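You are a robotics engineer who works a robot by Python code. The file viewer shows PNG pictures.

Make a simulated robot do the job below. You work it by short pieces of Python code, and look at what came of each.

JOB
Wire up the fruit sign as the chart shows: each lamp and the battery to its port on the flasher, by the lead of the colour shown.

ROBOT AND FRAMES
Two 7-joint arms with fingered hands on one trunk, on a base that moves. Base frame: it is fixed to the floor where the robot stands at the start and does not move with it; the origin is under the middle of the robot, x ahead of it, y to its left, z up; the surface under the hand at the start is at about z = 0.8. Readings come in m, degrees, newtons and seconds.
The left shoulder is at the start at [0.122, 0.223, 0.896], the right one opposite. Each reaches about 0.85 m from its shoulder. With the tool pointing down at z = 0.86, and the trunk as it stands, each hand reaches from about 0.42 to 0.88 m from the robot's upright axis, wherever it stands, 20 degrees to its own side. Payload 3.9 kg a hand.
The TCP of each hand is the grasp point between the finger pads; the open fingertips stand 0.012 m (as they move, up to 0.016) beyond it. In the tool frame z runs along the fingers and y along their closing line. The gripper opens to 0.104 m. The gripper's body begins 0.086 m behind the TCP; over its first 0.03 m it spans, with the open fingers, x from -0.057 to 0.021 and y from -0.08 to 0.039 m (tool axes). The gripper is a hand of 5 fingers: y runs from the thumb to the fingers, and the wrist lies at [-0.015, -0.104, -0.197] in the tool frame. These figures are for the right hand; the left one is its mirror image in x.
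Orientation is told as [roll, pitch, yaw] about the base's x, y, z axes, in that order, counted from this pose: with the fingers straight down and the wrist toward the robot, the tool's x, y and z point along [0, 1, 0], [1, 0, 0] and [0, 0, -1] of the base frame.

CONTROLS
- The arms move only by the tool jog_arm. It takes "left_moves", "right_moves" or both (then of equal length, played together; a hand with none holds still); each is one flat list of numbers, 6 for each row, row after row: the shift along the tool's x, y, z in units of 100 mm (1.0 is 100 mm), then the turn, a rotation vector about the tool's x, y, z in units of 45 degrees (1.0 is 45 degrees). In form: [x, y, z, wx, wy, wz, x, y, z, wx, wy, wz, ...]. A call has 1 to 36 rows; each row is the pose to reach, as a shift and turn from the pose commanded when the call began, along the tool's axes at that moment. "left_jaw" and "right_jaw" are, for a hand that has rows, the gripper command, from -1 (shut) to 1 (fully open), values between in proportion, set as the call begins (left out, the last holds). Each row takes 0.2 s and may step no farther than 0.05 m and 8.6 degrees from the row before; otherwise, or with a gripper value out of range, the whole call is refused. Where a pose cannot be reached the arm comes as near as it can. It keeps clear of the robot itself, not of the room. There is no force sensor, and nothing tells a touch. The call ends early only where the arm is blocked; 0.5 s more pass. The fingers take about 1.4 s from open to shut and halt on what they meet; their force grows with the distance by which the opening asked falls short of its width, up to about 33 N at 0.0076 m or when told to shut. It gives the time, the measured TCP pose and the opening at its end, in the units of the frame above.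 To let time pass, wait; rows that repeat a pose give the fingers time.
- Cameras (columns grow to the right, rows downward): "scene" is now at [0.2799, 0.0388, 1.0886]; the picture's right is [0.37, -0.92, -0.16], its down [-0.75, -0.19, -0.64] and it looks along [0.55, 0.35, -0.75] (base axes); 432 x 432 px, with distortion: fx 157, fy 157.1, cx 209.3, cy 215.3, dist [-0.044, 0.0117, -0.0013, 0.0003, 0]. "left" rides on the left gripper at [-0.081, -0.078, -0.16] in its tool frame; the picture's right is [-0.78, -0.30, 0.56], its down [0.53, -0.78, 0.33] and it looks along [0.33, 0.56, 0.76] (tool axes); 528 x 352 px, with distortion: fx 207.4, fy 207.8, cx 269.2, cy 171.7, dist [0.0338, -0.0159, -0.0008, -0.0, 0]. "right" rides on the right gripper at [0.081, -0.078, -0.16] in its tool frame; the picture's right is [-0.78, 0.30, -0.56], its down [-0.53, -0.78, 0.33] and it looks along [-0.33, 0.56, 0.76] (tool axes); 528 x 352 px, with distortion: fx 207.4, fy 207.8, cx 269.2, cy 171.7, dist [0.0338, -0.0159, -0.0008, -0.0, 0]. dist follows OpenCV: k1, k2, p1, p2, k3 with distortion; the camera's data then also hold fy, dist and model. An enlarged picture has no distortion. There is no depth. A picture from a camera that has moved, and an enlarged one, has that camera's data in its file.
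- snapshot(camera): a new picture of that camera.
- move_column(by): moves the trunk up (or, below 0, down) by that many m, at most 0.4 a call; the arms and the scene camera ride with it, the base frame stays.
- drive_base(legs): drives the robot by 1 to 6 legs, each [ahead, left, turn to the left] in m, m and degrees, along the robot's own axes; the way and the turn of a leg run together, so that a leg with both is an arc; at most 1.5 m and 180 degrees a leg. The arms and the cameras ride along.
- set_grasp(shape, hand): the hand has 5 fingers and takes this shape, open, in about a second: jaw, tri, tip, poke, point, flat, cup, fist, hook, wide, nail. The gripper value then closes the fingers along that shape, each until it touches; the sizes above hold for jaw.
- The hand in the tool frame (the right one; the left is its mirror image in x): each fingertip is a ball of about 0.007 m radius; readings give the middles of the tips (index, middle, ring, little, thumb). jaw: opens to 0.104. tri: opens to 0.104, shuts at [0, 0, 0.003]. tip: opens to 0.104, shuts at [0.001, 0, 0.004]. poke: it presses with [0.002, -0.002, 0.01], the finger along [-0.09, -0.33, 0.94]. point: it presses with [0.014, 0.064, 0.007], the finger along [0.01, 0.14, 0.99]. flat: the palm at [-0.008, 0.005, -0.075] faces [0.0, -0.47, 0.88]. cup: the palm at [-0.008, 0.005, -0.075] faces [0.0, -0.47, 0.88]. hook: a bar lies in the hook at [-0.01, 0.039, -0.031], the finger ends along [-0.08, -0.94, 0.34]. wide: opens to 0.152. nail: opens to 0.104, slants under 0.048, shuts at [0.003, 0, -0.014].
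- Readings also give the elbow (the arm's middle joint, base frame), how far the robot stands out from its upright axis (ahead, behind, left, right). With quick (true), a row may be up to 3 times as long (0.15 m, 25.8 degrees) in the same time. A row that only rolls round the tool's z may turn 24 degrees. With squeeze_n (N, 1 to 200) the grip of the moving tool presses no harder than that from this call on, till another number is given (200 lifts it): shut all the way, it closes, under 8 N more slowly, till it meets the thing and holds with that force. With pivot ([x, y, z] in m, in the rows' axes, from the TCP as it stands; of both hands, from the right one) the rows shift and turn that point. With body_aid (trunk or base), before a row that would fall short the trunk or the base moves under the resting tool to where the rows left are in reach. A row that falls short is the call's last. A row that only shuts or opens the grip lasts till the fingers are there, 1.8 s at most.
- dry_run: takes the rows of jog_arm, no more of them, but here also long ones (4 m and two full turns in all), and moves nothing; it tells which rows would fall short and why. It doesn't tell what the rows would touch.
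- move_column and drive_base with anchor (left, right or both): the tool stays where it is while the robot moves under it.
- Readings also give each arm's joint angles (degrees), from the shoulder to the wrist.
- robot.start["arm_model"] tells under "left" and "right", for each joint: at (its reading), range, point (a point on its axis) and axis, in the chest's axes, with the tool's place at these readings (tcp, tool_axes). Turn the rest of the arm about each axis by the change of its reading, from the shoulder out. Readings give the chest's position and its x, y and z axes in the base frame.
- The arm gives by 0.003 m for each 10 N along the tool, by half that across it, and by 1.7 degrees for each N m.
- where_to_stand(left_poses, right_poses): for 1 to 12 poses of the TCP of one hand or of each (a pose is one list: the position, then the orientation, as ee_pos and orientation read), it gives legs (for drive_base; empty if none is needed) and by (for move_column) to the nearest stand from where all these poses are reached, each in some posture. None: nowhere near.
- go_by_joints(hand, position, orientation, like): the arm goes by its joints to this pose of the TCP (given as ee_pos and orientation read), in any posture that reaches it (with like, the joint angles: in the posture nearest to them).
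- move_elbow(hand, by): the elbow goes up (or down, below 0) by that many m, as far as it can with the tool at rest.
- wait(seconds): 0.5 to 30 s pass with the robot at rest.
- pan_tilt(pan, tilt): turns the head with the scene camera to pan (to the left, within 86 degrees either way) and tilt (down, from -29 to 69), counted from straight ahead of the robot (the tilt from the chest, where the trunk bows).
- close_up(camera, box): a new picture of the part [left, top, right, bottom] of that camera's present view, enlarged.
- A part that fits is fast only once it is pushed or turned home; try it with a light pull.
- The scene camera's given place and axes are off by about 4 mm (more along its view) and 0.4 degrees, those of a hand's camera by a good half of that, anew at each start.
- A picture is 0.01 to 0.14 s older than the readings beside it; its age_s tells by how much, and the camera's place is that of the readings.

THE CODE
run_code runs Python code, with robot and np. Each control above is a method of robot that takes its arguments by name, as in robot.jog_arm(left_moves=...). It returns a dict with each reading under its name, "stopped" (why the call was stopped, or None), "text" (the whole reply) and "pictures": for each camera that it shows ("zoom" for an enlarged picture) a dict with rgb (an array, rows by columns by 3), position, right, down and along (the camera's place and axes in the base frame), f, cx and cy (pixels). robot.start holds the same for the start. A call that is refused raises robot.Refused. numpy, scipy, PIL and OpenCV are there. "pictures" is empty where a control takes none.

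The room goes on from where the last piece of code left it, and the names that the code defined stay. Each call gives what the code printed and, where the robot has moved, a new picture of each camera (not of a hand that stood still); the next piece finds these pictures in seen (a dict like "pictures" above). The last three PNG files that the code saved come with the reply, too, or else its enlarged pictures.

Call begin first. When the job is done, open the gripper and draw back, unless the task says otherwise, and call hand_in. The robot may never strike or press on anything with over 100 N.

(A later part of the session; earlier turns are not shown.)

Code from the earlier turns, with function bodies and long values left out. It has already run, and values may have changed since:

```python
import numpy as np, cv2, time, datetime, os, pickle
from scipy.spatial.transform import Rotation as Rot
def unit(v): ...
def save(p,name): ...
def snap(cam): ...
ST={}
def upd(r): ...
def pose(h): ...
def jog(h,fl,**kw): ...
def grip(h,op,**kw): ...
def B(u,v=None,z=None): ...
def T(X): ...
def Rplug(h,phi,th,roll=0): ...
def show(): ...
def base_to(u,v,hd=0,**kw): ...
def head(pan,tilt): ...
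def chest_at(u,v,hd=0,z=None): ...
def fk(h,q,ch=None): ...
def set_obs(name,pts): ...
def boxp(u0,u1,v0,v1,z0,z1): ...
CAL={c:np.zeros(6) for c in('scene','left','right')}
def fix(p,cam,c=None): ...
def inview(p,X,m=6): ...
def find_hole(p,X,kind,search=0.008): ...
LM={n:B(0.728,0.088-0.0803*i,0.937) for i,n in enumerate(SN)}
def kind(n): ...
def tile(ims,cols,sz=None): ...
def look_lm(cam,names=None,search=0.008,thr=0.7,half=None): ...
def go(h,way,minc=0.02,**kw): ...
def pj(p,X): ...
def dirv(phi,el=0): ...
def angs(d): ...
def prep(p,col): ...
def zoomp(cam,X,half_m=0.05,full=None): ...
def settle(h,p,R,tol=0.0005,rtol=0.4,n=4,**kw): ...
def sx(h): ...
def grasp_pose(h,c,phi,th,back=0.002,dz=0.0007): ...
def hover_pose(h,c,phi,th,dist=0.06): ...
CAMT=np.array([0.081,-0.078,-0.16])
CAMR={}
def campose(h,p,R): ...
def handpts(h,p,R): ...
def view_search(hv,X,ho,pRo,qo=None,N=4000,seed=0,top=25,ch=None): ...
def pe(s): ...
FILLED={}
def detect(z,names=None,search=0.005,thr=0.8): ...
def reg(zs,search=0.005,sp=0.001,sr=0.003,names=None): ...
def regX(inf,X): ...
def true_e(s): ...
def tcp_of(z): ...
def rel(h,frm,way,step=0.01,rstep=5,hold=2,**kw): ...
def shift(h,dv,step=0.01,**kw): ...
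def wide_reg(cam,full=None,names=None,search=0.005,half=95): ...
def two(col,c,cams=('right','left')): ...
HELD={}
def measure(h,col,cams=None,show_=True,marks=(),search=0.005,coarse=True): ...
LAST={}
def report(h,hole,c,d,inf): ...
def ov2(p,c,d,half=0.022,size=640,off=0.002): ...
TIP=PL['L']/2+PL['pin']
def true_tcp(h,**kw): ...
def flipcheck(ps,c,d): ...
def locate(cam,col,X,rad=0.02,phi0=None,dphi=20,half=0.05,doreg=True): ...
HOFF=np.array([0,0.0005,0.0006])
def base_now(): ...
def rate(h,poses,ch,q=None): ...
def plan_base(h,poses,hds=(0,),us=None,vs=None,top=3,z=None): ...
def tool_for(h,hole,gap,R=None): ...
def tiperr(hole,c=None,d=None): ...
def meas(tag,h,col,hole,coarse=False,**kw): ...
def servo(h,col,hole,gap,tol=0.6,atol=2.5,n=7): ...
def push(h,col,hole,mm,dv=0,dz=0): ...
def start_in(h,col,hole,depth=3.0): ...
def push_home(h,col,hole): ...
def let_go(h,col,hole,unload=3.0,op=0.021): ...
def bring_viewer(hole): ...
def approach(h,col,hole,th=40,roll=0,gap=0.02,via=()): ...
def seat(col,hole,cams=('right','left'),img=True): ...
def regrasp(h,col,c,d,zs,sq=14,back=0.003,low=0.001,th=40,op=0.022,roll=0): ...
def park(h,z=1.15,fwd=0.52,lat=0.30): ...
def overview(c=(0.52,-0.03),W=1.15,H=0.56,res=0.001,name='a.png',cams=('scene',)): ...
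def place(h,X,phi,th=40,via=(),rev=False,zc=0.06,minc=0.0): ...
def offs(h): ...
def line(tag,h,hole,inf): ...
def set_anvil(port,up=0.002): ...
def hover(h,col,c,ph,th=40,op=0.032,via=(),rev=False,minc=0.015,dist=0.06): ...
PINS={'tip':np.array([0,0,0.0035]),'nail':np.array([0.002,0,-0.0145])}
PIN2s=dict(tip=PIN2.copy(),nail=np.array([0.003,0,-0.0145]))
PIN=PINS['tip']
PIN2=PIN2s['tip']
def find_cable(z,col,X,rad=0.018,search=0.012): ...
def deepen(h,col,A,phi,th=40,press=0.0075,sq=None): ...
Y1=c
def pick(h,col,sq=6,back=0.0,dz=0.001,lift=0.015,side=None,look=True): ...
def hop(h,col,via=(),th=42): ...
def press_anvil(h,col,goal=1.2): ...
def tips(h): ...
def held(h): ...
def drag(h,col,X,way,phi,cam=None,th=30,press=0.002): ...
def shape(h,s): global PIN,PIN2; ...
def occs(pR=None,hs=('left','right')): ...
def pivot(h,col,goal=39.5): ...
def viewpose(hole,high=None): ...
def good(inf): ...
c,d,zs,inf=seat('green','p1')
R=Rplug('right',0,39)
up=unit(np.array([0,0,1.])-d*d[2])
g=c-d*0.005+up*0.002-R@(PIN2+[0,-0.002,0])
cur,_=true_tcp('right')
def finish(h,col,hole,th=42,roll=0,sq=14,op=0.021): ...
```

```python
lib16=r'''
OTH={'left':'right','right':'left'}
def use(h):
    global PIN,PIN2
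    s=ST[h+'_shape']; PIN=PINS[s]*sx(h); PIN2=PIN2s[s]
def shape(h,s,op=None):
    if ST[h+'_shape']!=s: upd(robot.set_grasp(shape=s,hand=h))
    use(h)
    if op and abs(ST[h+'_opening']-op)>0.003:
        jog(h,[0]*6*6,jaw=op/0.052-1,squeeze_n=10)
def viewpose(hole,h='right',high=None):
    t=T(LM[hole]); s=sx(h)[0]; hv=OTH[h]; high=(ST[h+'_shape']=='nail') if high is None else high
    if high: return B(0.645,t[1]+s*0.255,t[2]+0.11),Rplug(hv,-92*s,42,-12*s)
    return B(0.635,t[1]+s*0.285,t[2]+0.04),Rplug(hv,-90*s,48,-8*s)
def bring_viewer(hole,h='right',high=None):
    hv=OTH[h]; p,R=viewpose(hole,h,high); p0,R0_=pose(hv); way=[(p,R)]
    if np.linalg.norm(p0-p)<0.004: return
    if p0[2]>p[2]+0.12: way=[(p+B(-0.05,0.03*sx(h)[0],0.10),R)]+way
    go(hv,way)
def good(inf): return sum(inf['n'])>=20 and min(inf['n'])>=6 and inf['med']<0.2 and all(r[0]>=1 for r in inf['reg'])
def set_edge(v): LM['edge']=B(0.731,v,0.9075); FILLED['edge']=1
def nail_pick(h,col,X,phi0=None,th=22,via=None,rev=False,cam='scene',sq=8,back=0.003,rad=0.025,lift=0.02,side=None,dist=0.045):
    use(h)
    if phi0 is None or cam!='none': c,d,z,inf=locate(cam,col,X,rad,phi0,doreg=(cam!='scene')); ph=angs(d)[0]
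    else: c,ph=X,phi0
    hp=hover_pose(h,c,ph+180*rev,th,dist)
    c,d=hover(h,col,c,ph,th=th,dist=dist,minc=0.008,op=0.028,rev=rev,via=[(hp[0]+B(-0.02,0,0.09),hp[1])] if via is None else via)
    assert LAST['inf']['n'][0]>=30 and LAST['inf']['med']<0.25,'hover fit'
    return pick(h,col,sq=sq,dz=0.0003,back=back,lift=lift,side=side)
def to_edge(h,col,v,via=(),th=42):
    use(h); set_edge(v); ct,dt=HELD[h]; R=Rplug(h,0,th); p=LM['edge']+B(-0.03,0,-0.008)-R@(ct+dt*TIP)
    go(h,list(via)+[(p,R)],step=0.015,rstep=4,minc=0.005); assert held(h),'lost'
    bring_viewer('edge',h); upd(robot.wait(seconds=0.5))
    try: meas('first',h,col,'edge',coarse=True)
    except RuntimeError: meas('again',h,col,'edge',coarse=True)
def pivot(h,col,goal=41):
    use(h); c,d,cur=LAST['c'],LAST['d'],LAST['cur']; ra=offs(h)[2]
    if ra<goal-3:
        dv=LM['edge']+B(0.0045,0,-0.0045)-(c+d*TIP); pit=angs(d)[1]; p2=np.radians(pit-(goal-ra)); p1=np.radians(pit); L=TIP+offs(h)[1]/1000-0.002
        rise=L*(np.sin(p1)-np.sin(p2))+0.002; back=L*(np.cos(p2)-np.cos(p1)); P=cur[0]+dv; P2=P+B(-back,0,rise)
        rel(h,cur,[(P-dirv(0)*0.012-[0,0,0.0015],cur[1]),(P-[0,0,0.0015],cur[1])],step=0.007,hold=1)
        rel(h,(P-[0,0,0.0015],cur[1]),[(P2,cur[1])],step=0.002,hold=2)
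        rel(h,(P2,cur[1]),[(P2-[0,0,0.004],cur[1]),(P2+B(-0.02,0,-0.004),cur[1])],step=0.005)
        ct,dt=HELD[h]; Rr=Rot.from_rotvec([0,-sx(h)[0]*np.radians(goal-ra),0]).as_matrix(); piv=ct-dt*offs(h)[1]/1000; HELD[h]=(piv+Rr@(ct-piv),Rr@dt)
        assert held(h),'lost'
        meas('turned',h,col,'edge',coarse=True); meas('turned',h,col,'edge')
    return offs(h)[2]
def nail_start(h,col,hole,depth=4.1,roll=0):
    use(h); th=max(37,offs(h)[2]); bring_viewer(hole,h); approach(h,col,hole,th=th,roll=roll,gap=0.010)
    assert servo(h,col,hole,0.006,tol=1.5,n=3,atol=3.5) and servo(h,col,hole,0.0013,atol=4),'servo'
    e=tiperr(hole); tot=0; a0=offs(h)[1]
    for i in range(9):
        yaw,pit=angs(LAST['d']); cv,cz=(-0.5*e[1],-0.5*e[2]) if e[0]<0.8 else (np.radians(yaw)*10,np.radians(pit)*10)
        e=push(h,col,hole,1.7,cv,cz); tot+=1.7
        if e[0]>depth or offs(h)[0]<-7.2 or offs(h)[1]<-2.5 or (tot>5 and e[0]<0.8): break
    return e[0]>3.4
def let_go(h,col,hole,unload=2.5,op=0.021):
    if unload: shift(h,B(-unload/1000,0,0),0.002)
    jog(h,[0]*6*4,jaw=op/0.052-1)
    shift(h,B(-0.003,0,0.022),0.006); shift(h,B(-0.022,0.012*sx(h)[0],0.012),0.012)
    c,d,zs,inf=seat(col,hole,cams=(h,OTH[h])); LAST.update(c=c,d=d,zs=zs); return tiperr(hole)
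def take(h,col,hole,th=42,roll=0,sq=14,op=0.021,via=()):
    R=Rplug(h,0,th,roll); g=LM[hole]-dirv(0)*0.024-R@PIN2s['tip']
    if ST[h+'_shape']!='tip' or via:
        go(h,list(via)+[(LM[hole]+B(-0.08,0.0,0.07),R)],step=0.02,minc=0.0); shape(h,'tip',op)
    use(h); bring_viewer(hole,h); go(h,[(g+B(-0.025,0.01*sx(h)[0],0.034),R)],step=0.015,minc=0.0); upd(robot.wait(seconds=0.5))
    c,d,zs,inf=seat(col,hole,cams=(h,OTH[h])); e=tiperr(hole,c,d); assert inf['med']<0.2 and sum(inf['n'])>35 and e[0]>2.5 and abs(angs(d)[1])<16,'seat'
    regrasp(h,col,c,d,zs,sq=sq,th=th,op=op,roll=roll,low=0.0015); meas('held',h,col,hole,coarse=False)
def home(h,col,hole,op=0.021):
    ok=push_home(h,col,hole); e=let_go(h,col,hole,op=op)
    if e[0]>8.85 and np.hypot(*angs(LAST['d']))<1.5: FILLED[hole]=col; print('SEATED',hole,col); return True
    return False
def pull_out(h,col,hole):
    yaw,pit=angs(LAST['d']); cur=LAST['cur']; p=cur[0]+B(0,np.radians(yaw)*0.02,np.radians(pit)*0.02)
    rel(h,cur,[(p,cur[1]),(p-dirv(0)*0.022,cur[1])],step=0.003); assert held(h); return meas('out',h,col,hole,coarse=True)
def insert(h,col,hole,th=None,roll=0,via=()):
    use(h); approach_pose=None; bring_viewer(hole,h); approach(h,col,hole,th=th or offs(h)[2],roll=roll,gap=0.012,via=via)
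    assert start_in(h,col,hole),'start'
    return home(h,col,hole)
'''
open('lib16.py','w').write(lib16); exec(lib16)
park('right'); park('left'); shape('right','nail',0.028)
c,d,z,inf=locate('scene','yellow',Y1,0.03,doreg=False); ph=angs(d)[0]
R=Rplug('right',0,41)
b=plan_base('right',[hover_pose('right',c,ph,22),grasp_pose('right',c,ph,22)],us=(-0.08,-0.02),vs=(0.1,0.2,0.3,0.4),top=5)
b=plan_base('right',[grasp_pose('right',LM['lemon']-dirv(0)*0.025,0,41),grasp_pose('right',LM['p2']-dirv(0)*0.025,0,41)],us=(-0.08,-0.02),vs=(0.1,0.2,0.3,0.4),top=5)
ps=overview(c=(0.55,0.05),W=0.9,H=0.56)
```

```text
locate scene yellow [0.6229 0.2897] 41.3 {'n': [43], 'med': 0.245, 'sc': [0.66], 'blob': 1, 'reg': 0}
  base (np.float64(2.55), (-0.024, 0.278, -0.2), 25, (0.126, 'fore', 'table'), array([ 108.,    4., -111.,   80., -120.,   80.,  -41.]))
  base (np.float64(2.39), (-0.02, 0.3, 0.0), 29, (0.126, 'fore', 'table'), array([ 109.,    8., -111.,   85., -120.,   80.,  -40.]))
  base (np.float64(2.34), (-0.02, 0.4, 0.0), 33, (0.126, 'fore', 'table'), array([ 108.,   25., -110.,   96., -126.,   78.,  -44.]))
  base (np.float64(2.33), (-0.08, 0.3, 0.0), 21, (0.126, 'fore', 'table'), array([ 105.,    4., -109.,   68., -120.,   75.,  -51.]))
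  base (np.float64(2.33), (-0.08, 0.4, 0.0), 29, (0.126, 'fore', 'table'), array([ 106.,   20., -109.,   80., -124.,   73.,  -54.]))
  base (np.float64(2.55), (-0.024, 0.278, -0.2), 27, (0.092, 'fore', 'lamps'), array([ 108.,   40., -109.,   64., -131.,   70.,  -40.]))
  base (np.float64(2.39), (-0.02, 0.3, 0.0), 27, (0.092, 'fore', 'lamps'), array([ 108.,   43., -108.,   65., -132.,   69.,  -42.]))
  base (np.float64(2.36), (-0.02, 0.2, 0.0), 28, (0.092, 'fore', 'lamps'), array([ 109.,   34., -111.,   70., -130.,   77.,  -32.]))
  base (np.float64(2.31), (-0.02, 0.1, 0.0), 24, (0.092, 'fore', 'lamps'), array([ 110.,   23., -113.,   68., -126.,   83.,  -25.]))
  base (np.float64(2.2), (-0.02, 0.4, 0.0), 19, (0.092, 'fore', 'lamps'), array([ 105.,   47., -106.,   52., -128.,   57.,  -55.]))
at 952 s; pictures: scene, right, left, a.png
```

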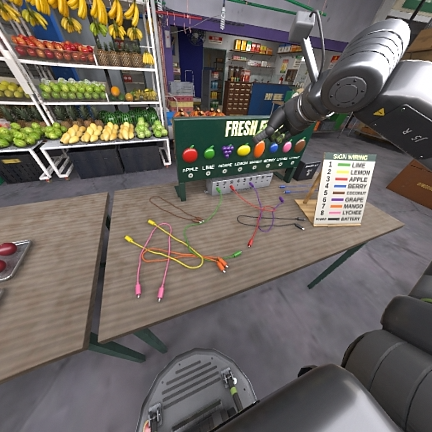

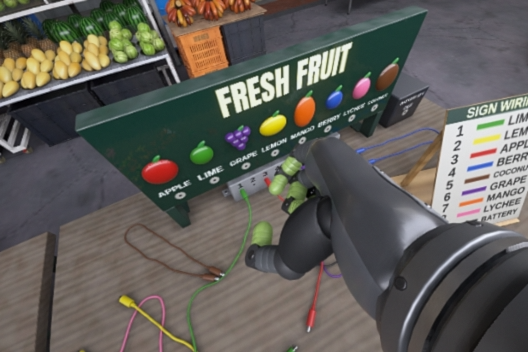

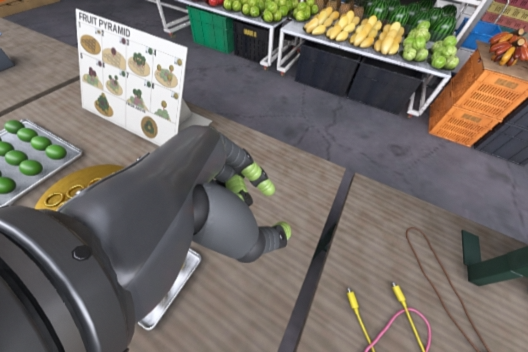

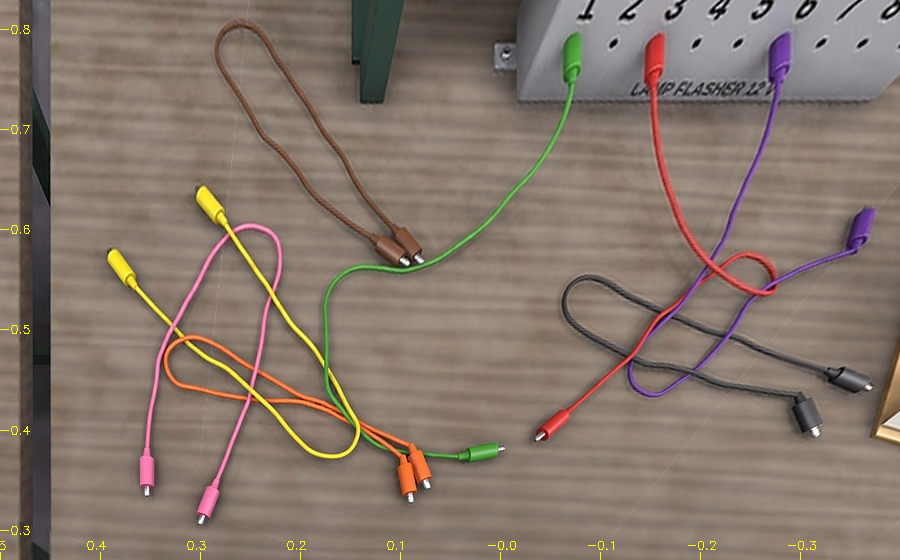

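```python
assert nail_pick('right','yellow',c,th=19)
to_edge('right','yellow',-0.156,via=[(B(0.60,0.25,0.90),Rplug('right',35,25)),(B(0.56,0.05,0.93),Rplug('right',15,35)),(B(0.62,-0.14,0.91),Rplug('right',0,42))])
print(pivot('right','yellow'),tips('right'))
```

```text
locate scene yellow [0.6228 0.2897] 41.4 {'n': [43], 'med': 0.19, 'sc': [0.66], 'blob': 1, 'reg': 0}
locate right yellow [0.6221 0.2898] 39.0 {'n': [50], 'med': 0.201, 'sc': [0.8], 'blob': 1, 'reg': 5}
locate right yellow [0.6208 0.2887] 38.9 {'n': [36], 'med': 0.092, 'sc': [0.64], 'blob': 1, 'reg': 0}
picked 0.0092 [  4.3  11.3 -12.8   2.6 -14.1 -16.2]
first tip [-31.   -4.3  -9.6] ang -1.2 25.2 hold (-1.5, 1.4, 17.0) n [27, 23] med 0.07 reg [8, 12] op 8.2
turned tip [-15.7   1.1  -6.3] ang -0.6 9.0 hold (-4.4, 1.9, 33.3) n [28, 20] med 0.05 reg [10, 14] op 8.1
turned tip [-15.2   1.5  -6.4] ang -2.1 10.0 hold (-4.9, 2.3, 32.3) n [29, 21] med 0.09 reg [10, 14] op 8.1
32.3 [  4.1  10.5 -12.5   2.5 -14.3 -15.6]
at 990 s; pictures: scene, right, left, a.png
```

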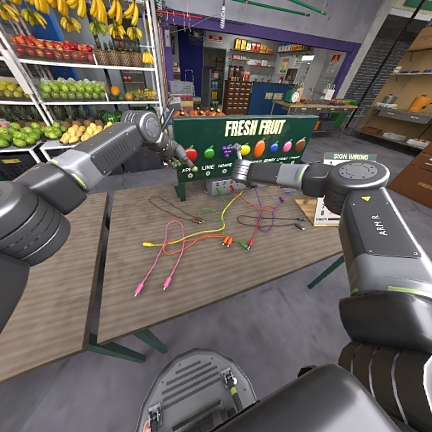

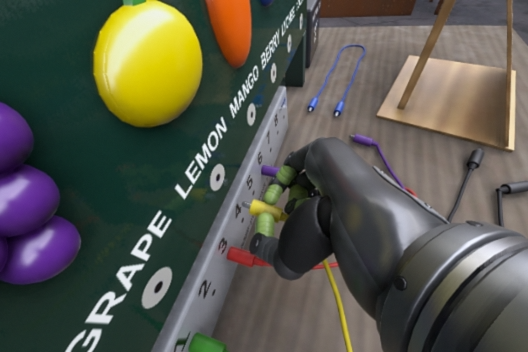

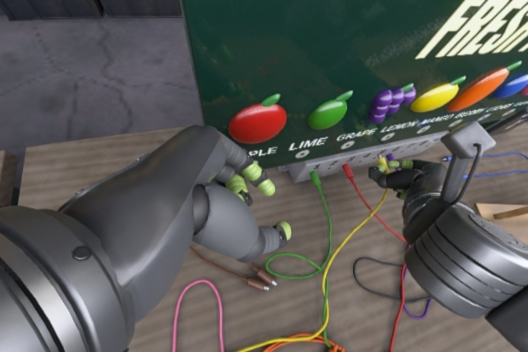

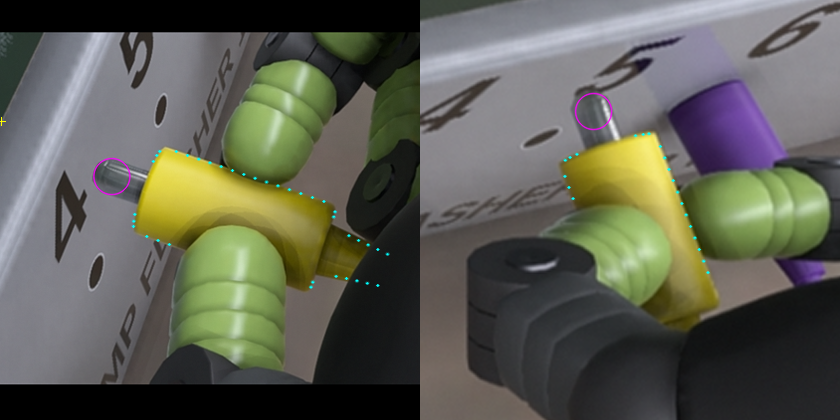

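```python
print(pivot('right','yellow'),tips('right'))
print(nail_start('right','yellow','lemon'))
```

```text
turned tip [-16.5  -1.5  -5.3] ang -5.2 8.3 hold (-6.9, 1.5, 34.0) n [21, 15] med 0.04 reg [10, 14] op 6.2
turned tip [-16.6  -1.4  -5.2] ang -5.3 8.4 hold (-6.7, 1.5, 33.8) n [22, 15] med 0.04 reg [10, 13] op 6.2
33.8 [  3.1   8.9 -13.5   3.2 -14.3 -15.7]
NOT RUN ((0.009, 'cam', 'lamps'), np.float64(0.0), 28, array([ 114.,   41., -115.,   65., -122.,   68.,  -50.]))
Traceback (most recent call last):
  File "code98", line 2, in <module>
    print(nail_start('right','yellow','lemon'))
          ~~~~~~~~~~^^^^^^^^^^^^^^^^^^^^^^^^^^
  File "code52", line 8, in approach
    tp=tool_for(h,hole,gap,Rplug(h,0,th,roll)); go(h,list(via)+[(tp[0]+B(-0.025,0,0.01),tp[1]),tp],step=0.02,rstep=5,minc=0.012); upd(robot.wait(seconds=0.5))
                                                ~~^^^^^^^^^^^^^^^^^^^^^^^^^^^^^^^^^^^^^^^^^^^^^^^^^^^^^^^^^^^^^^^^^^^^^^^^^^^^^^
  File "code15", line 5, in go
    print('NOT RUN',c); raise RuntimeError('check failed')
                        ^^^^^^^^^^^^^^^^^^^^^^^^^^^^^^^^^^
RuntimeError: check failed
at 998 s; pictures: scene, right, left, a.png
```

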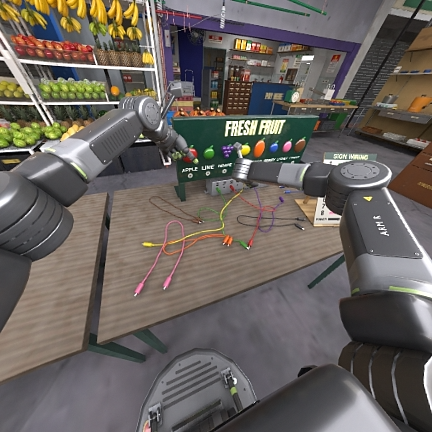

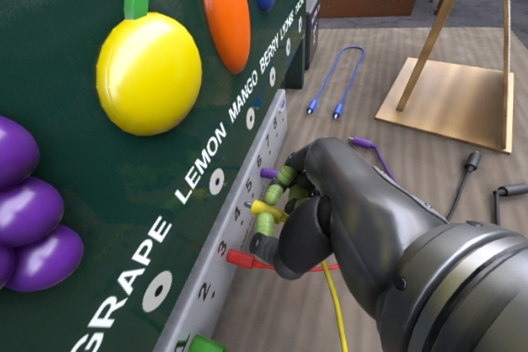

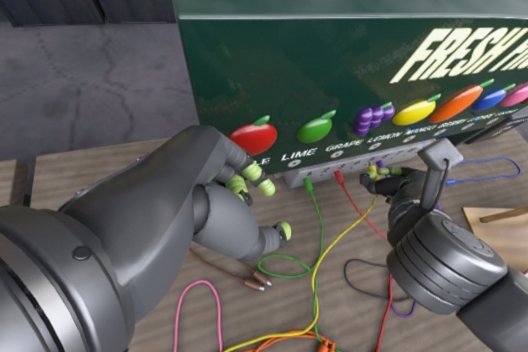

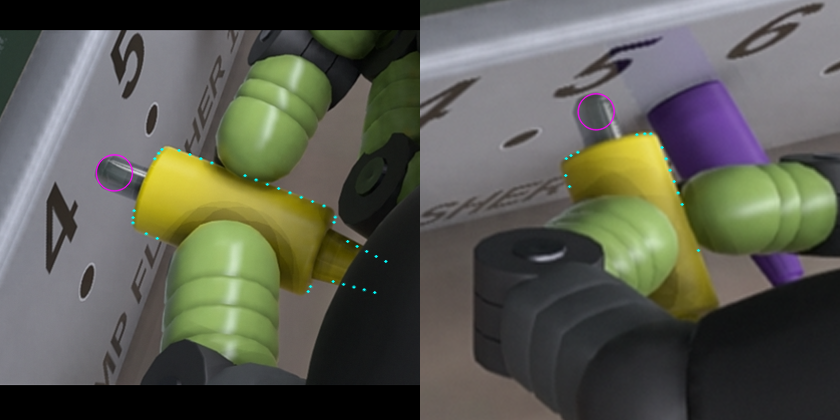

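```python
set_obs('lamps',boxp(0.708,0.76,-0.51,0.12,0.985,1.06)); set_obs('mango',boxp(0.708,0.76,-0.265,-0.21,0.985,1.095))
def armpts(h,q,ch=None,pR=None):
    p,R,PT=fk(h,q,ch); s=1 if h=='right' else -1; pts=[]
    for t in np.linspace(0,1,5): pts.append(('upper',PT[1]+(PT[3]-PT[1])*t,0.065))
    for t in np.linspace(0,1,6): pts.append(('fore',PT[3]+(PT[5]-PT[3])*t,0.06-0.015*t))
    if pR is not None: p,R=pR
    for n,x,r in [('wrist',[-0.015,-0.104,-0.197],0.05),('wrist2',[-0.015,-0.07,-0.155],0.045),('palm',[-0.017,-0.02,-0.10],0.042),('cam',[0.085,-0.085,-0.169],0.022)]:
        pts.append((n,p+R@(np.array(x)*[s,1,1]),r))
    return pts
def approach(h,col,hole,th=40,roll=0,gap=0.02,via=()):
    tp=tool_for(h,hole,gap,Rplug(h,0,th,roll)); go(h,list(via)+[(tp[0]+B(-0.02,0,0.005),tp[1]),tp],step=0.015,rstep=4,minc=0.005); upd(robot.wait(seconds=0.5))
    assert held(h),'lost'
    try: meas('first',h,col,hole,coarse=True)
    except RuntimeError: meas('again',h,col,hole,coarse=True)
    meas('second',h,col,hole)
print(nail_start('right','yellow','lemon'))
```

```text
first tip [-11.3  -1.5   5.4] ang -0.8 12.8 hold (-7.6, 0.5, 21.3) n [21, 13] med 0.09 reg [2, 10] op 6.0
second tip [-11.3  -1.6   5.3] ang -0.9 12.7 hold (-7.7, 0.5, 21.4) n [19, 13] med 0.08 reg [2, 10] op 6.0
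servo tip [-5.9 -2.3 -0.4] ang -0.5 0.9 hold (-7.8, 0.2, 20.3) n [21, 6] med 0.06 reg [0, 10] op 6.0
Traceback (most recent call last):
  File "code99", line 16, in <module>
    print(nail_start('right','yellow','lemon'))
          ~~~~~~~~~~^^^^^^^^^^^^^^^^^^^^^^^^^^
RuntimeError: poor fit
at 1006 s; pictures: scene, right, a.png
```

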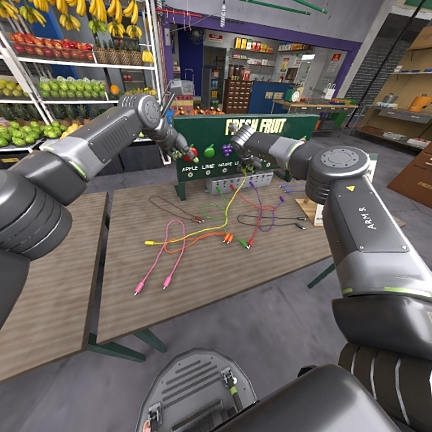

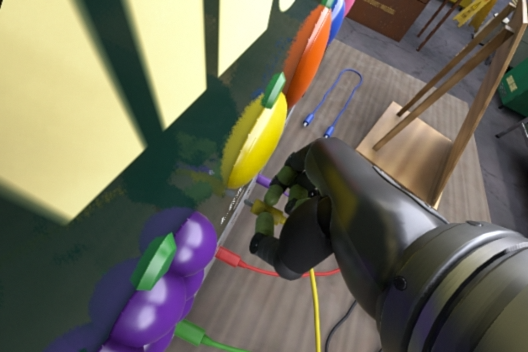

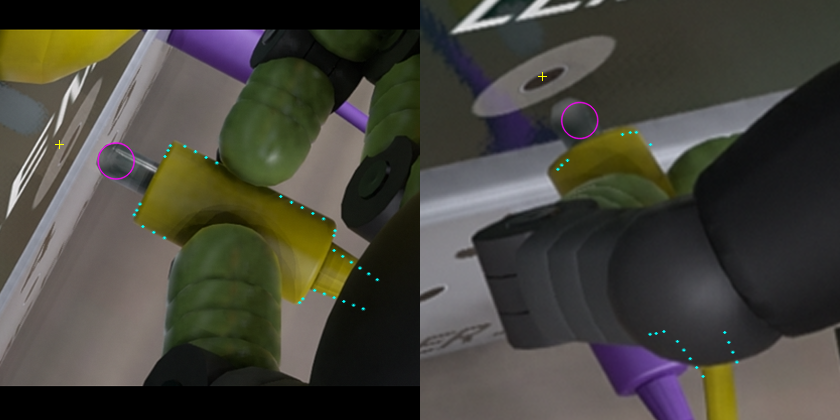

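```python
shift('right',B(-0.04,0,0),0.008); print(tips('right'))
LAST['col']='yellow'; use('right')
c,d=place('right',B(0.605,-0.075,0),-10,th=20,zc=0.04,via=[(B(0.61,-0.10,0.89),Rplug('right',0,22))]); Y1=c
o,ims=look_lm('right',names=['apple','lime','grape','lemon','mango','p2','p4','p5'])
go('right',[(B(0.50,-0.2,1.02),Rplug('right',30,40))])
ps=overview(c=(0.55,0.05),W=0.9,H=0.56)
```

```text
[  3.1   8.9 -13.5   3.2 -14.3 -15.7]
locate right yellow [ 0.6064 -0.0778] -72.9 {'n': [46], 'med': 0.095, 'sc': [0.71], 'blob': 1, 'reg': 5}
at 1024 s; pictures: scene, right, a.png
```

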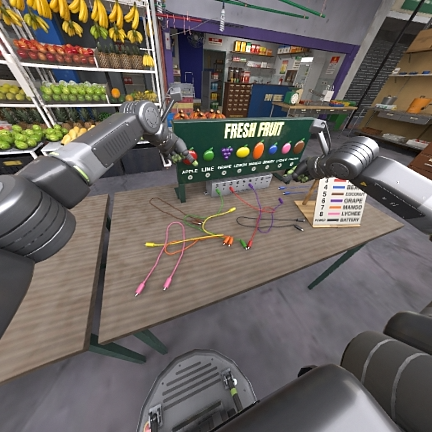

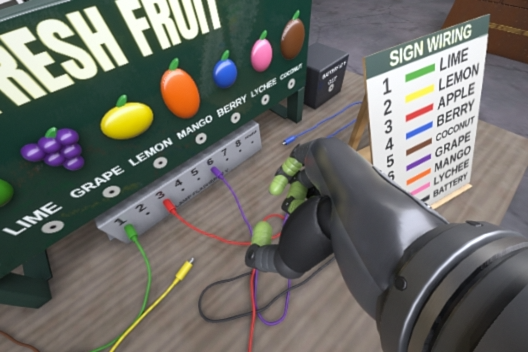

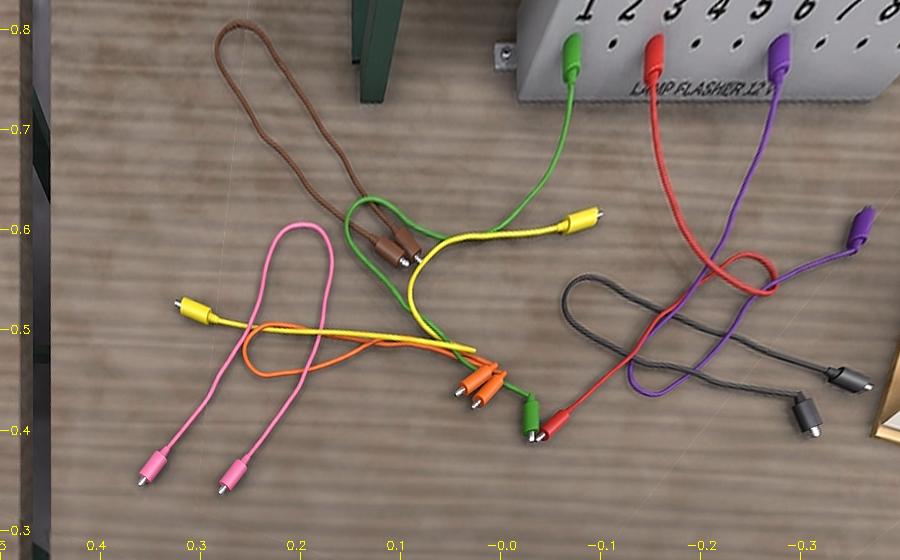

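```python
print('camera was at',T(LAST['zs'][0]['position']),[(x['n'],round(x['sc'],2)) for x in o])
go('left',[(B(0.50,0.22,0.98),Rplug('left',-90,35))]); go('right',[(B(0.55,-0.10,0.98),Rplug('right',0,27))]); upd(robot.wait(seconds=0.5))
cr=fix(snap('right'),'right')['position']; head(-35,10)
ims=[]
for cam in('scene','left'):
    full=snap(cam)
    if not inview(fix(full,cam),cr): print('no',cam); continue
    z=zoomp(cam,cr,0.05,full); im=z['rgb'].copy()
    for s in(0,0.01,0.02,0.03): cv2.drawMarker(im,tuple(pj(z,cr+B(s,0,0)).astype(int).tolist()),(255,0,0),0,8,1)
    ims.append(im)
save(tile(ims,2),'a.png')
z=zoomp('left',B(0.49,0.06,0.805),0.09); save(cv2.resize(z['rgb'],None,fx=1.6,fy=1.6,interpolation=cv2.INTER_CUBIC),'b.png')
```

```text
camera was at [ 0.713  -0.0843  1.1153] [('grape', 0.92), ('lemon', 0.85), ('p2', 0.91), ('p4', 0.93), ('p5', 0.94)]
no left
at 1030 s; pictures: scene, right, left, a.png, b.png
```

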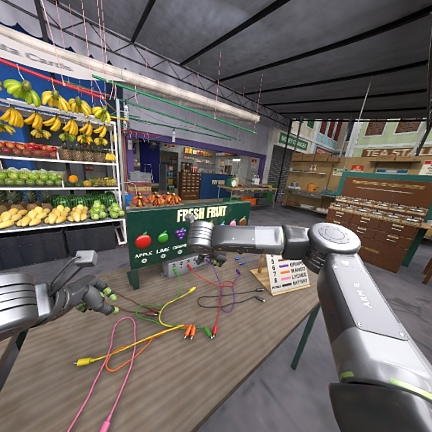

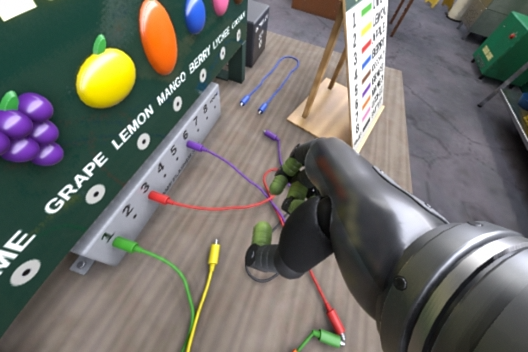

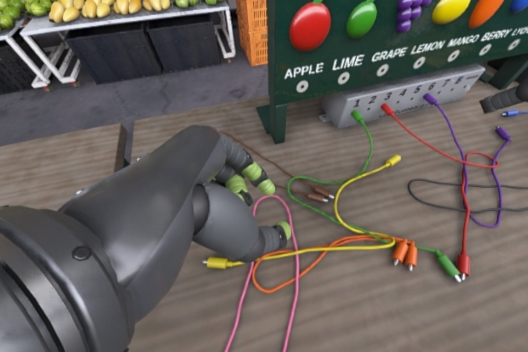

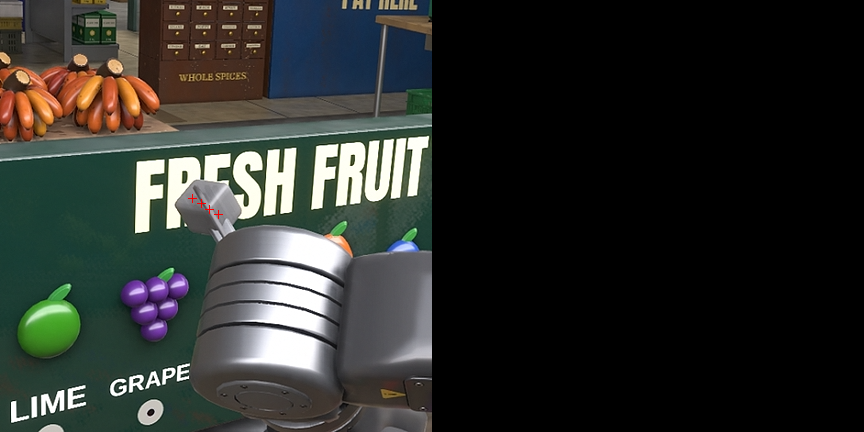

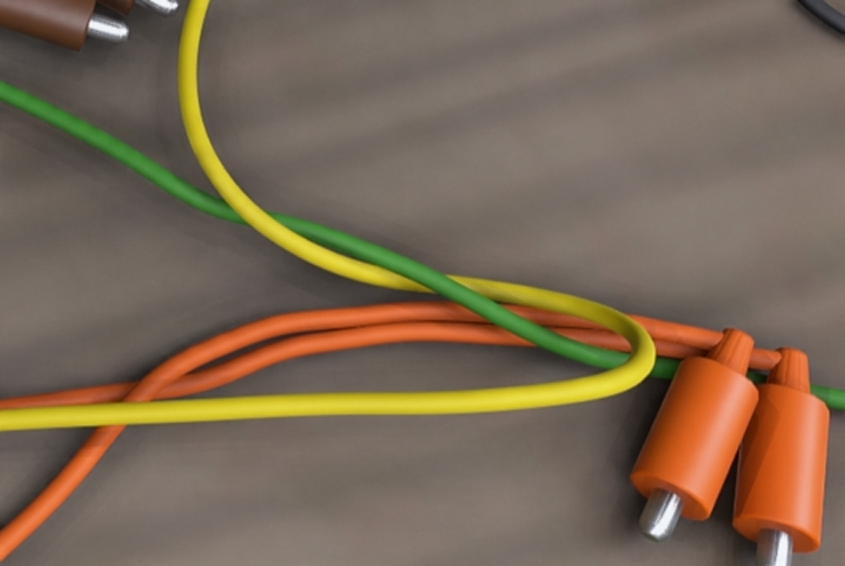

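```python
lib17=r'''
def find_ring(z,n,occl=(),search=0.004):
    """socket ring in image space, for grazing views"""
    X=LM[n]; D=(X-z['position'])@z['along']; k=z['f']/D; a=np.linspace(0,2*np.pi,72); E=lambda r:pj(z,X+np.cos(a)[:,None]*B(0,r,0)+np.sin(a)[:,None]*np.array([0,0,r]))
    o=E(0.0112); pad=int(k*0.0022); s=int(k*search); lo=np.floor(o.min(0)).astype(int)-pad; hi=np.ceil(o.max(0)).astype(int)+pad; w,hh=hi-lo+1
    f=lambda P:np.round((P-lo)*16).astype(np.int32); Tm=np.zeros((hh,w),np.uint8); cv2.fillPoly(Tm,[f(o)],255,cv2.LINE_AA,4); M=cv2.dilate((Tm>0).astype(np.uint8),cv2.getStructuringElement(cv2.MORPH_ELLIPSE,(2*pad-1,2*pad-1))); cv2.fillPoly(Tm,[f(E(0.0032))],0,cv2.LINE_AA,4)
    n0=M.sum()
    for A,Bb,r in occl: cv2.line(M,tuple(f(pj(z,A)).tolist()),tuple(f(pj(z,Bb)).tolist()),0,max(1,int(2*r*k)),cv2.LINE_8,4)
    if M.sum()<0.4*n0: return None
    gr=z['rgb'].astype(np.float32); gr=cv2.GaussianBlur(gr.min(2),(0,0),0.7); P=200; gr=np.pad(gr,P,mode='edge')
    if (lo-s+P).min()<0 or hi[0]+s+P>=gr.shape[1] or hi[1]+s+P>=gr.shape[0]: return None
    roi=gr[lo[1]-s+P:hi[1]+s+1+P,lo[0]-s+P:hi[0]+s+1+P]
    m=np.nan_to_num(cv2.matchTemplate(roi,cv2.GaussianBlur(Tm.astype(np.float32),(0,0),0.8),cv2.TM_CCOEFF_NORMED,mask=M.astype(np.float32)),posinf=0,neginf=0); _,sc,_,(x,y)=cv2.minMaxLoc(m)
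    if not(0<x<m.shape[1]-1 and 0<y<m.shape[0]-1): return None
    dx=0.5*(m[y,x-1]-m[y,x+1])/(m[y,x-1]-2*m[y,x]+m[y,x+1]); dy=0.5*(m[y-1,x]-m[y+1,x])/(m[y-1,x]-2*m[y,x]+m[y+1,x])
    return pj(z,X)+[x+dx-s,y+dy-s],sc
RING_AT={}
def detect(z,names=None,search=0.005,thr=0.8):
    out=[]
    for n in (names or LM):
        if n in FILLED: continue
        m=0.006 if kind(n)=='p' else 0.012
        if not all(inview(z,LM[n]+o,1) for o in(B(0,m,m),B(0,-m,m),B(0,m,-m),B(0,-m,-m))): continue
        gz=abs(unit(LM[n]-z['position'])@dirv(0))
        if kind(n)=='s' and (gz<0.3 or n==RING_AT.get('n')):
            if gz<0.07: continue
            r=find_ring(z,n,RING_AT.get('occl',()))
            if r and r[1]>0.72: out.append((n,r[0],r[1]))
            continue
        if gz<0.15: continue
        uv,sc,im=find_hole(z,LM[n],kind(n),search)
        if sc>thr: out.append((n,uv,sc))
    return out
def meas(tag,h,col,hole,coarse=False,**kw):
    old=HELD[h]; p,R=pose(h); c,d=p+R@old[0],R@old[1]
    RING_AT.update(n=hole,occl=[(c-d*0.012,c+d*0.008,0.0095),(c,c+d*0.021,0.0043)]+[o for o in occs((p,R),(h,))[:2]])
    try: c,d,cur,inf=measure(h,col,marks=[LM[hole]],coarse=coarse,**kw)
    finally: RING_AT.clear()
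    line(tag,h,hole,inf); LAST['inf']=inf
    if not good(inf): HELD[h]=old; raise RuntimeError('poor fit')
    return tiperr(hole)
def camgap(h,p,R): return (LM['lemon']-(p+R@(CAMT*sx(h)+CAMR[h]@CAL[h][:3])))@dirv(0)
def tservo(h,col,hole,gap,tol=0.55,n=7):
    """translation only"""
    for i in range(n+1):
        cur=LAST['cur']; e=tiperr(hole)
        if np.hypot(e[1],e[2])<tol and abs(e[0]+gap*1000)<1.2: return True
        if i==n: return False
        dv=-B(e/1000+[gap,0,0]); rel(h,cur,[(cur[0]+dv*(0.6 if np.linalg.norm(dv)<0.002 else 1),cur[1])],step=0.006); meas('servo',h,col,hole)
def present(h,col,hole,via=(),th=33,gap=0.03,sq=13):
    use(h); ct,dt=HELD[h]; R=Rplug(h,0,th); p=LM[hole]-dirv(0)*gap-R@(ct+dt*TIP)
    go(h,list(via)+[(p+B(-0.01,0,0.035),R),(p,R)],step=0.015,rstep=4,minc=0.005); assert held(h),'lost'
    bring_viewer(hole,h); upd(robot.wait(seconds=0.5))
    try: meas('first',h,col,hole,coarse=True)
    except RuntimeError: meas('again',h,col,hole,coarse=True)
    meas('second',h,col,hole)
def nail_start(h,col,hole,depth=4.0,pitch=5.0,thmin=29.5):
    use(h); s=sx(h)[0]; ct,dt=HELD[h]; ra=offs(h)[2]; th=max(thmin,ra+2); assert th-ra<9,'plug leans too little'
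    R=Rplug(h,0,th); yw=angs(R@dt)[0]; R=Rplug(h,float(np.clip(-yw+s*1.5,-8,8)),th)
    p=LM[hole]+B(HOFF)-dirv(0)*0.007-R@(ct+dt*TIP); cg=camgap(h,p,R); print('lean',th,'camera gap at start',round(cg,4)); assert hole in('apple','batt') or cg>0.031
    rel(h,LAST['cur'],[(p,R)],step=0.008,rstep=3); meas('near',h,col,hole)
    assert tservo(h,col,hole,0.0014),'servo'
    e=tiperr(hole); tot=0
    for i in range(9):
        yaw,pit=angs(LAST['d']); cv,cz=(-0.5*e[1],-0.5*e[2]) if e[0]<0.8 else (np.radians(yaw)*5,np.radians(pit)*6)
        e=push(h,col,hole,1.7,cv,cz); tot+=1.7
        if e[0]>depth or offs(h)[0]<-7.0 or offs(h)[1]<-2.5 or (tot>5 and e[0]<0.8) or (hole not in('apple','batt') and camgap(h,*LAST['cur'])<0.0205): break
    print('camera gap',round(camgap(h,*LAST['cur']),4)); return e[0]>3.4
'''
open('lib17.py','w').write(lib17); exec(lib17)
z=LAST['zs'][0]; c_,d_=LAST['c'],LAST['d']
c,d,z2,inf=locate('left','yellow',Y1,0.03); ph=angs(d)[0]; Y1=c
use('left'); shape('left','nail',0.028)
b=plan_base('left',[hover_pose('left',c,ph,23),grasp_pose('left',c,ph,23),grasp_pose('left',LM['lime']-dirv(0)*0.025,0,30)],us=(-0.08,-0.02),vs=(-0.3,-0.2,-0.1,0.0,0.1),top=5)
for v in (-0.2,-0.1,0.0,0.1):
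    ch=chest_at(-0.02,v); print(v,rate('right',[viewpose('lime','left',True)],ch),rate('right',[grasp_pose('right',LM['lime']-dirv(0)*0.025,0,42)],ch))
r=find_ring(z,'lemon'); print(r,pj(z,LM['lemon']))
im=z['rgb'].copy(); cv2.drawMarker(im,tuple(np.round(r[0]).astype(int).tolist()),(255,0,0),0,8,1); save(im,'a.png')
```

```text
locate left yellow [ 0.6067 -0.0783] -73.6 {'n': [40], 'med': 0.066, 'sc': [0.59], 'blob': 1, 'reg': 9}
  base (np.float64(1.96), (-0.02, -0.3, 0.0), 21, (0.065, 'fore', 'lamps'), array([ 94.,  58., -93., 102.,  58., -50.,  80.]))
  base (np.float64(1.78), (-0.02, -0.2, 0.0), 16, (0.065, 'fore', 'lamps'), array([ 95.,  45., -94., 103.,  50., -58.,  95.]))
  base (np.float64(1.64), (-0.02, -0.1, 0.0), 12, (0.065, 'fore', 'lamps'), array([ 96.,  30., -95.,  98.,  48., -64., 105.]))
  base (np.float64(1.02), (-0.08, -0.3, 0.0), 0, (0.065, 'fore', 'lamps'), array([ 94.,  49., -92.,  86.,  64., -47.,  71.]))
-0.2 (np.float64(25.26106472573809), (0.043, 'fore', 'chart'), [array([ 108.,   26.,  -82.,   62.,  -77.,   61., -128.])]) None
-0.1 (np.float64(24.601472723301644), (0.04, 'fore', 'chart'), [array([ 107.,   36.,  -80.,   61.,  -72.,   65., -139.])]) None
0.0 (np.float64(19.338742776187), (0.051, 'fore', 'chart'), [array([ 107.,   41.,  -79.,   52.,  -67.,   72., -153.])]) None
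0.1 (np.float64(1.0365889879407462), (0.062, 'fore', 'chart'), [array([ 109.,   40.,  -78.,   30.,  -63.,   83., -171.])]) (np.float64(17.259416006845495), (0.091, 'fore', 'lamps'), [array([ 107.,   -2., -113.,   49., -121.,   88.,  -22.])])
(array([118.1147, 112.2968]), 0.6343507766723633) [135.1971 114.5596]
at 1034 s; pictures: scene, a.png
```

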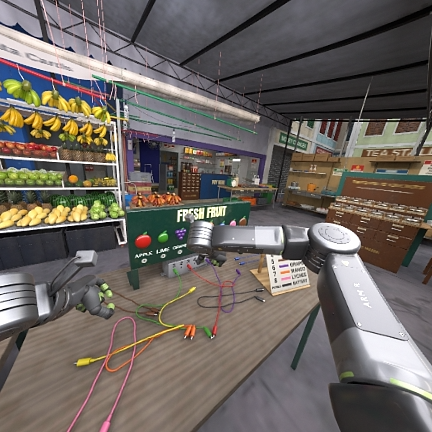

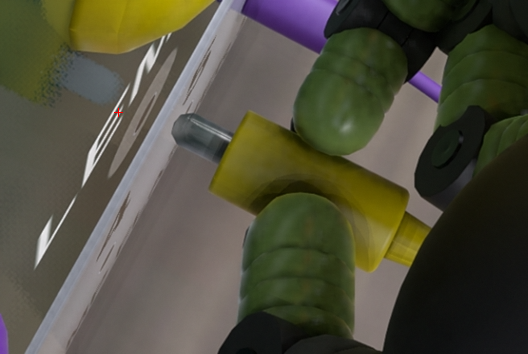

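```python
src=lib17[lib17.index('def find_ring'):lib17.index('RING_AT={}')]
src=src.replace("""    m=np.nan_to_num(cv2.matchTemplate(roi,cv2.GaussianBlur(Tm.astype(np.float32),(0,0),0.8),cv2.TM_CCOEFF_NORMED,mask=M.astype(np.float32)),posinf=0,neginf=0); _,sc,_,(x,y)=cv2.minMaxLoc(m)
""","""    best=None
    for cap in (999,190,160,135,115):
        r2=roi.copy(); t=cv2.dilate((roi>cap).astype(np.uint8),np.ones((5,5),np.uint8))>0
        if t.mean()>0.35: continue
        r2[t]=np.percentile(roi,25)
        m=np.nan_to_num(cv2.matchTemplate(r2,cv2.GaussianBlur(Tm.astype(np.float32),(0,0),0.8),cv2.TM_CCOEFF_NORMED,mask=M.astype(np.float32)),posinf=0,neginf=0)
        if best is None or m.max()>best.max(): best=m
    m=best; _,sc,_,(x,y)=cv2.minMaxLoc(m)
""").replace("search=0.004","search=0.003")
exec(src); r=find_ring(z,'lemon'); print(r)
park('right'); base_to(-0.02,-0.12,0); head(5,35)
print(nail_pick('left','yellow',Y1,th=23,via=[(B(0.55,-0.02,0.95),Rplug('left',-75,23))])); show()
```

```text
(array([143.3512, 111.8818]), 0.8788379430770874)
locate scene yellow [ 0.6079 -0.0774] -73.0 {'n': [48], 'med': 0.074, 'sc': [0.76], 'blob': 1, 'reg': 0}
locate left yellow [ 0.6063 -0.0779] -73.1 {'n': [50], 'med': 0.058, 'sc': [0.8], 'blob': 1, 'reg': 5}
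locate left yellow [ 0.6069 -0.0781] -74.6 {'n': [48], 'med': 0.085, 'sc': [0.75], 'blob': 1, 'reg': 3}
picked 0.0072 [ -2.7  10.4 -12.4  -2.2 -13.7 -15.2]
True
left T [ 0.6075 -0.08    0.8155] o [-23.3, -0.2, 39.6] open 0.0072 q [97.8, 28.4, -103.6, 91.9, 47.5, -54.7, 106.4] elb [0.3308 0.233  1.0659]
right T [ 0.4974 -0.4271  1.1496] o [39.7, 0.1, -22.5] open 0.0284 q [145.6, 67.8, -101.9, 113.3, -101.0, 78.7, -75.5] elb [ 0.132  -0.6482  1.1705]
base T [-0.0176 -0.1284] -0.15000000000000213 chest [-0.0057 -0.1282  1.075 ] trav [-0.192, 0.2] t 1051.0
at 1051 s; pictures: scene, right, left, a.png
```

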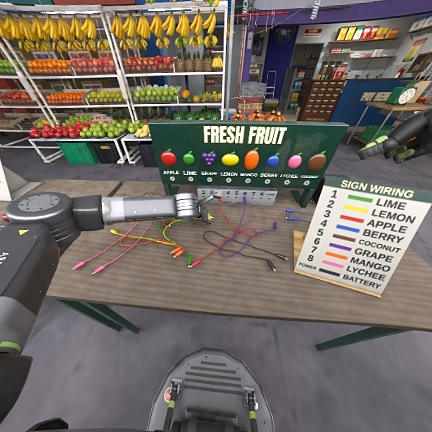

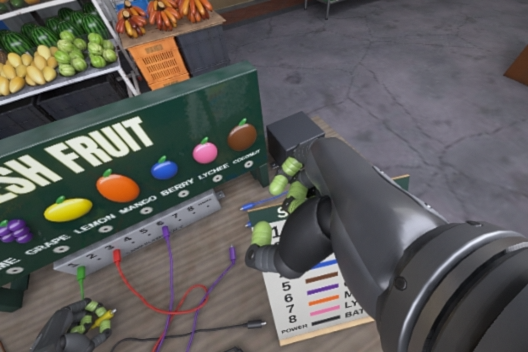

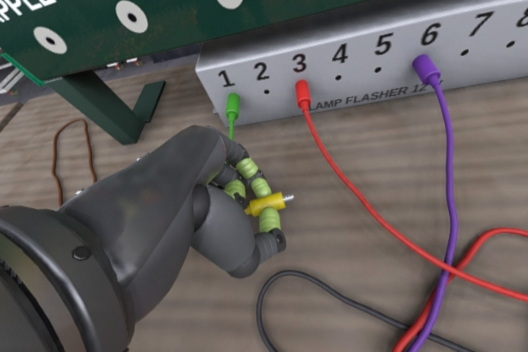

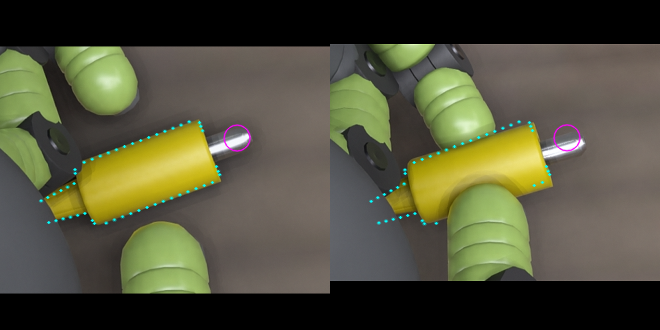

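```python
jog('left',[0]*6*3,jaw=-1,squeeze_n=12); print(tips('left'))
present('left','yellow','lime',via=[(B(0.60,-0.05,0.92),Rplug('left',-50,28)),(B(0.64,0.0,0.97),Rplug('left',-10,33))]); show()
```

```text
[ -3.4   9.3 -12.8  -2.2 -13.7 -15.2]
first tip [-31.2  -3.5   0.2] ang -4.1 10.0 hold (-0.5, 2.4, 22.9) n [19, 19] med 0.05 reg [3, 4] op 6.3
second tip [-31.1  -3.4   0.1] ang -3.8 9.8 hold (-0.5, 2.4, 23.1) n [22, 17] med 0.06 reg [3, 4] op 6.3
left T [0.6828 0.0107 0.9192] o [-32.7, -0.1, 113.1] open 0.0063 q [104.0, 9.8, -99.4, 62.5, 52.9, -98.7, 151.5] elb [0.3551 0.1302 1.1021]
right T [ 0.6443 -0.2424  1.0448] o [41.8, 11.9, 25.0] open 0.0284 q [112.4, 34.1, -90.8, 63.4, -65.6, 59.6, -136.8] elb [ 0.3055 -0.5202  1.1359]
base T [-0.0176 -0.1284] -0.15000000000000213 chest [-0.0033 -0.1262  1.0751] trav [-0.192, 0.2] t 1060.1
at 1060 s; pictures: scene, right, left, a.png
```

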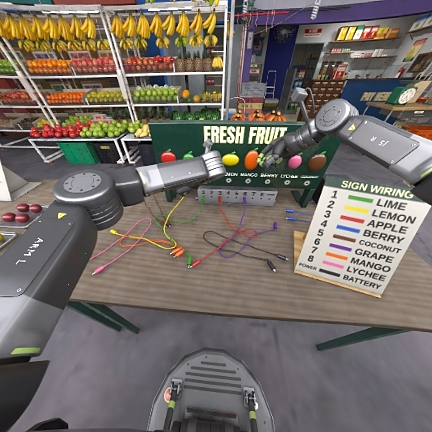

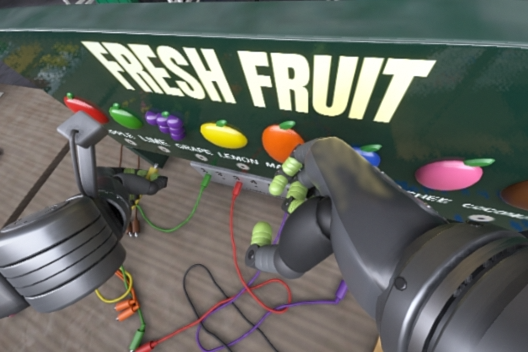

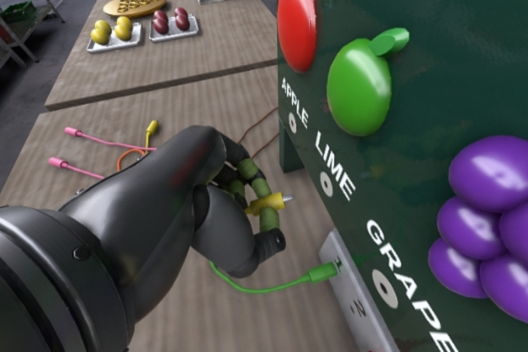

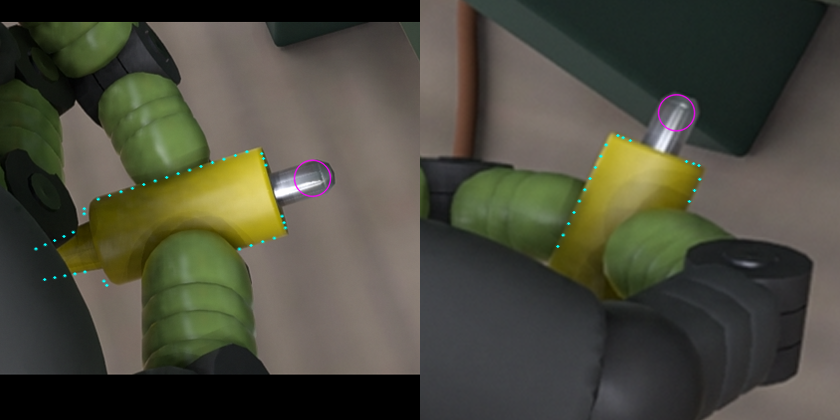

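```python
print(nail_start('left','yellow','lime'))
```

```text
lean 29.5 camera gap at start 0.0311
near tip [-6.3 -0.5 -0.3] ang -2.2 7.4 hold (-0.3, 2.5, 22.0) n [19, 13] med 0.04 reg [2, 5] op 6.3
servo tip [-1.6 -0.7  0.7] ang -2.5 7.8 hold (0.8, 2.4, 21.7) n [19, 13] med 0.06 reg [2, 5] op 6.3
servo tip [-1.2  0.4 -0.1] ang -1.7 6.6 hold (-0.5, 2.4, 23.0) n [19, 13] med 0.04 reg [2, 5] op 6.3
push 1.7 tip [ 0.1 -0.5 -0.9] ang -2.1 5.8 hold (1.2, 2.6, 23.9) n [16, 13] med 0.07 reg [2, 5] op 6.1
push 1.7 tip [ 0.8 -0.8 -0.3] ang -1.6 6.6 hold (-0.6, 2.2, 23.0) n [19, 13] med 0.05 reg [2, 5] op 6.2
push 1.7 tip [ 1.8 -1.  -0.2] ang -2.4 6.4 hold (-0.2, 1.8, 23.2) n [19, 13] med 0.04 reg [2, 5] op 5.6
push 1.7 tip [ 2.1 -0.9 -0.2] ang -2.5 6.2 hold (-0.5, 1.4, 23.4) n [18, 12] med 0.03 reg [2, 5] op 5.7
push 1.7 tip [ 3.2 -0.8 -0.2] ang -2.3 5.2 hold (-0.3, 1.3, 24.2) n [18, 12] med 0.04 reg [2, 5] op 6.0
camera gap 0.0199
False
at 1072 s; pictures: scene, left, a.png
```

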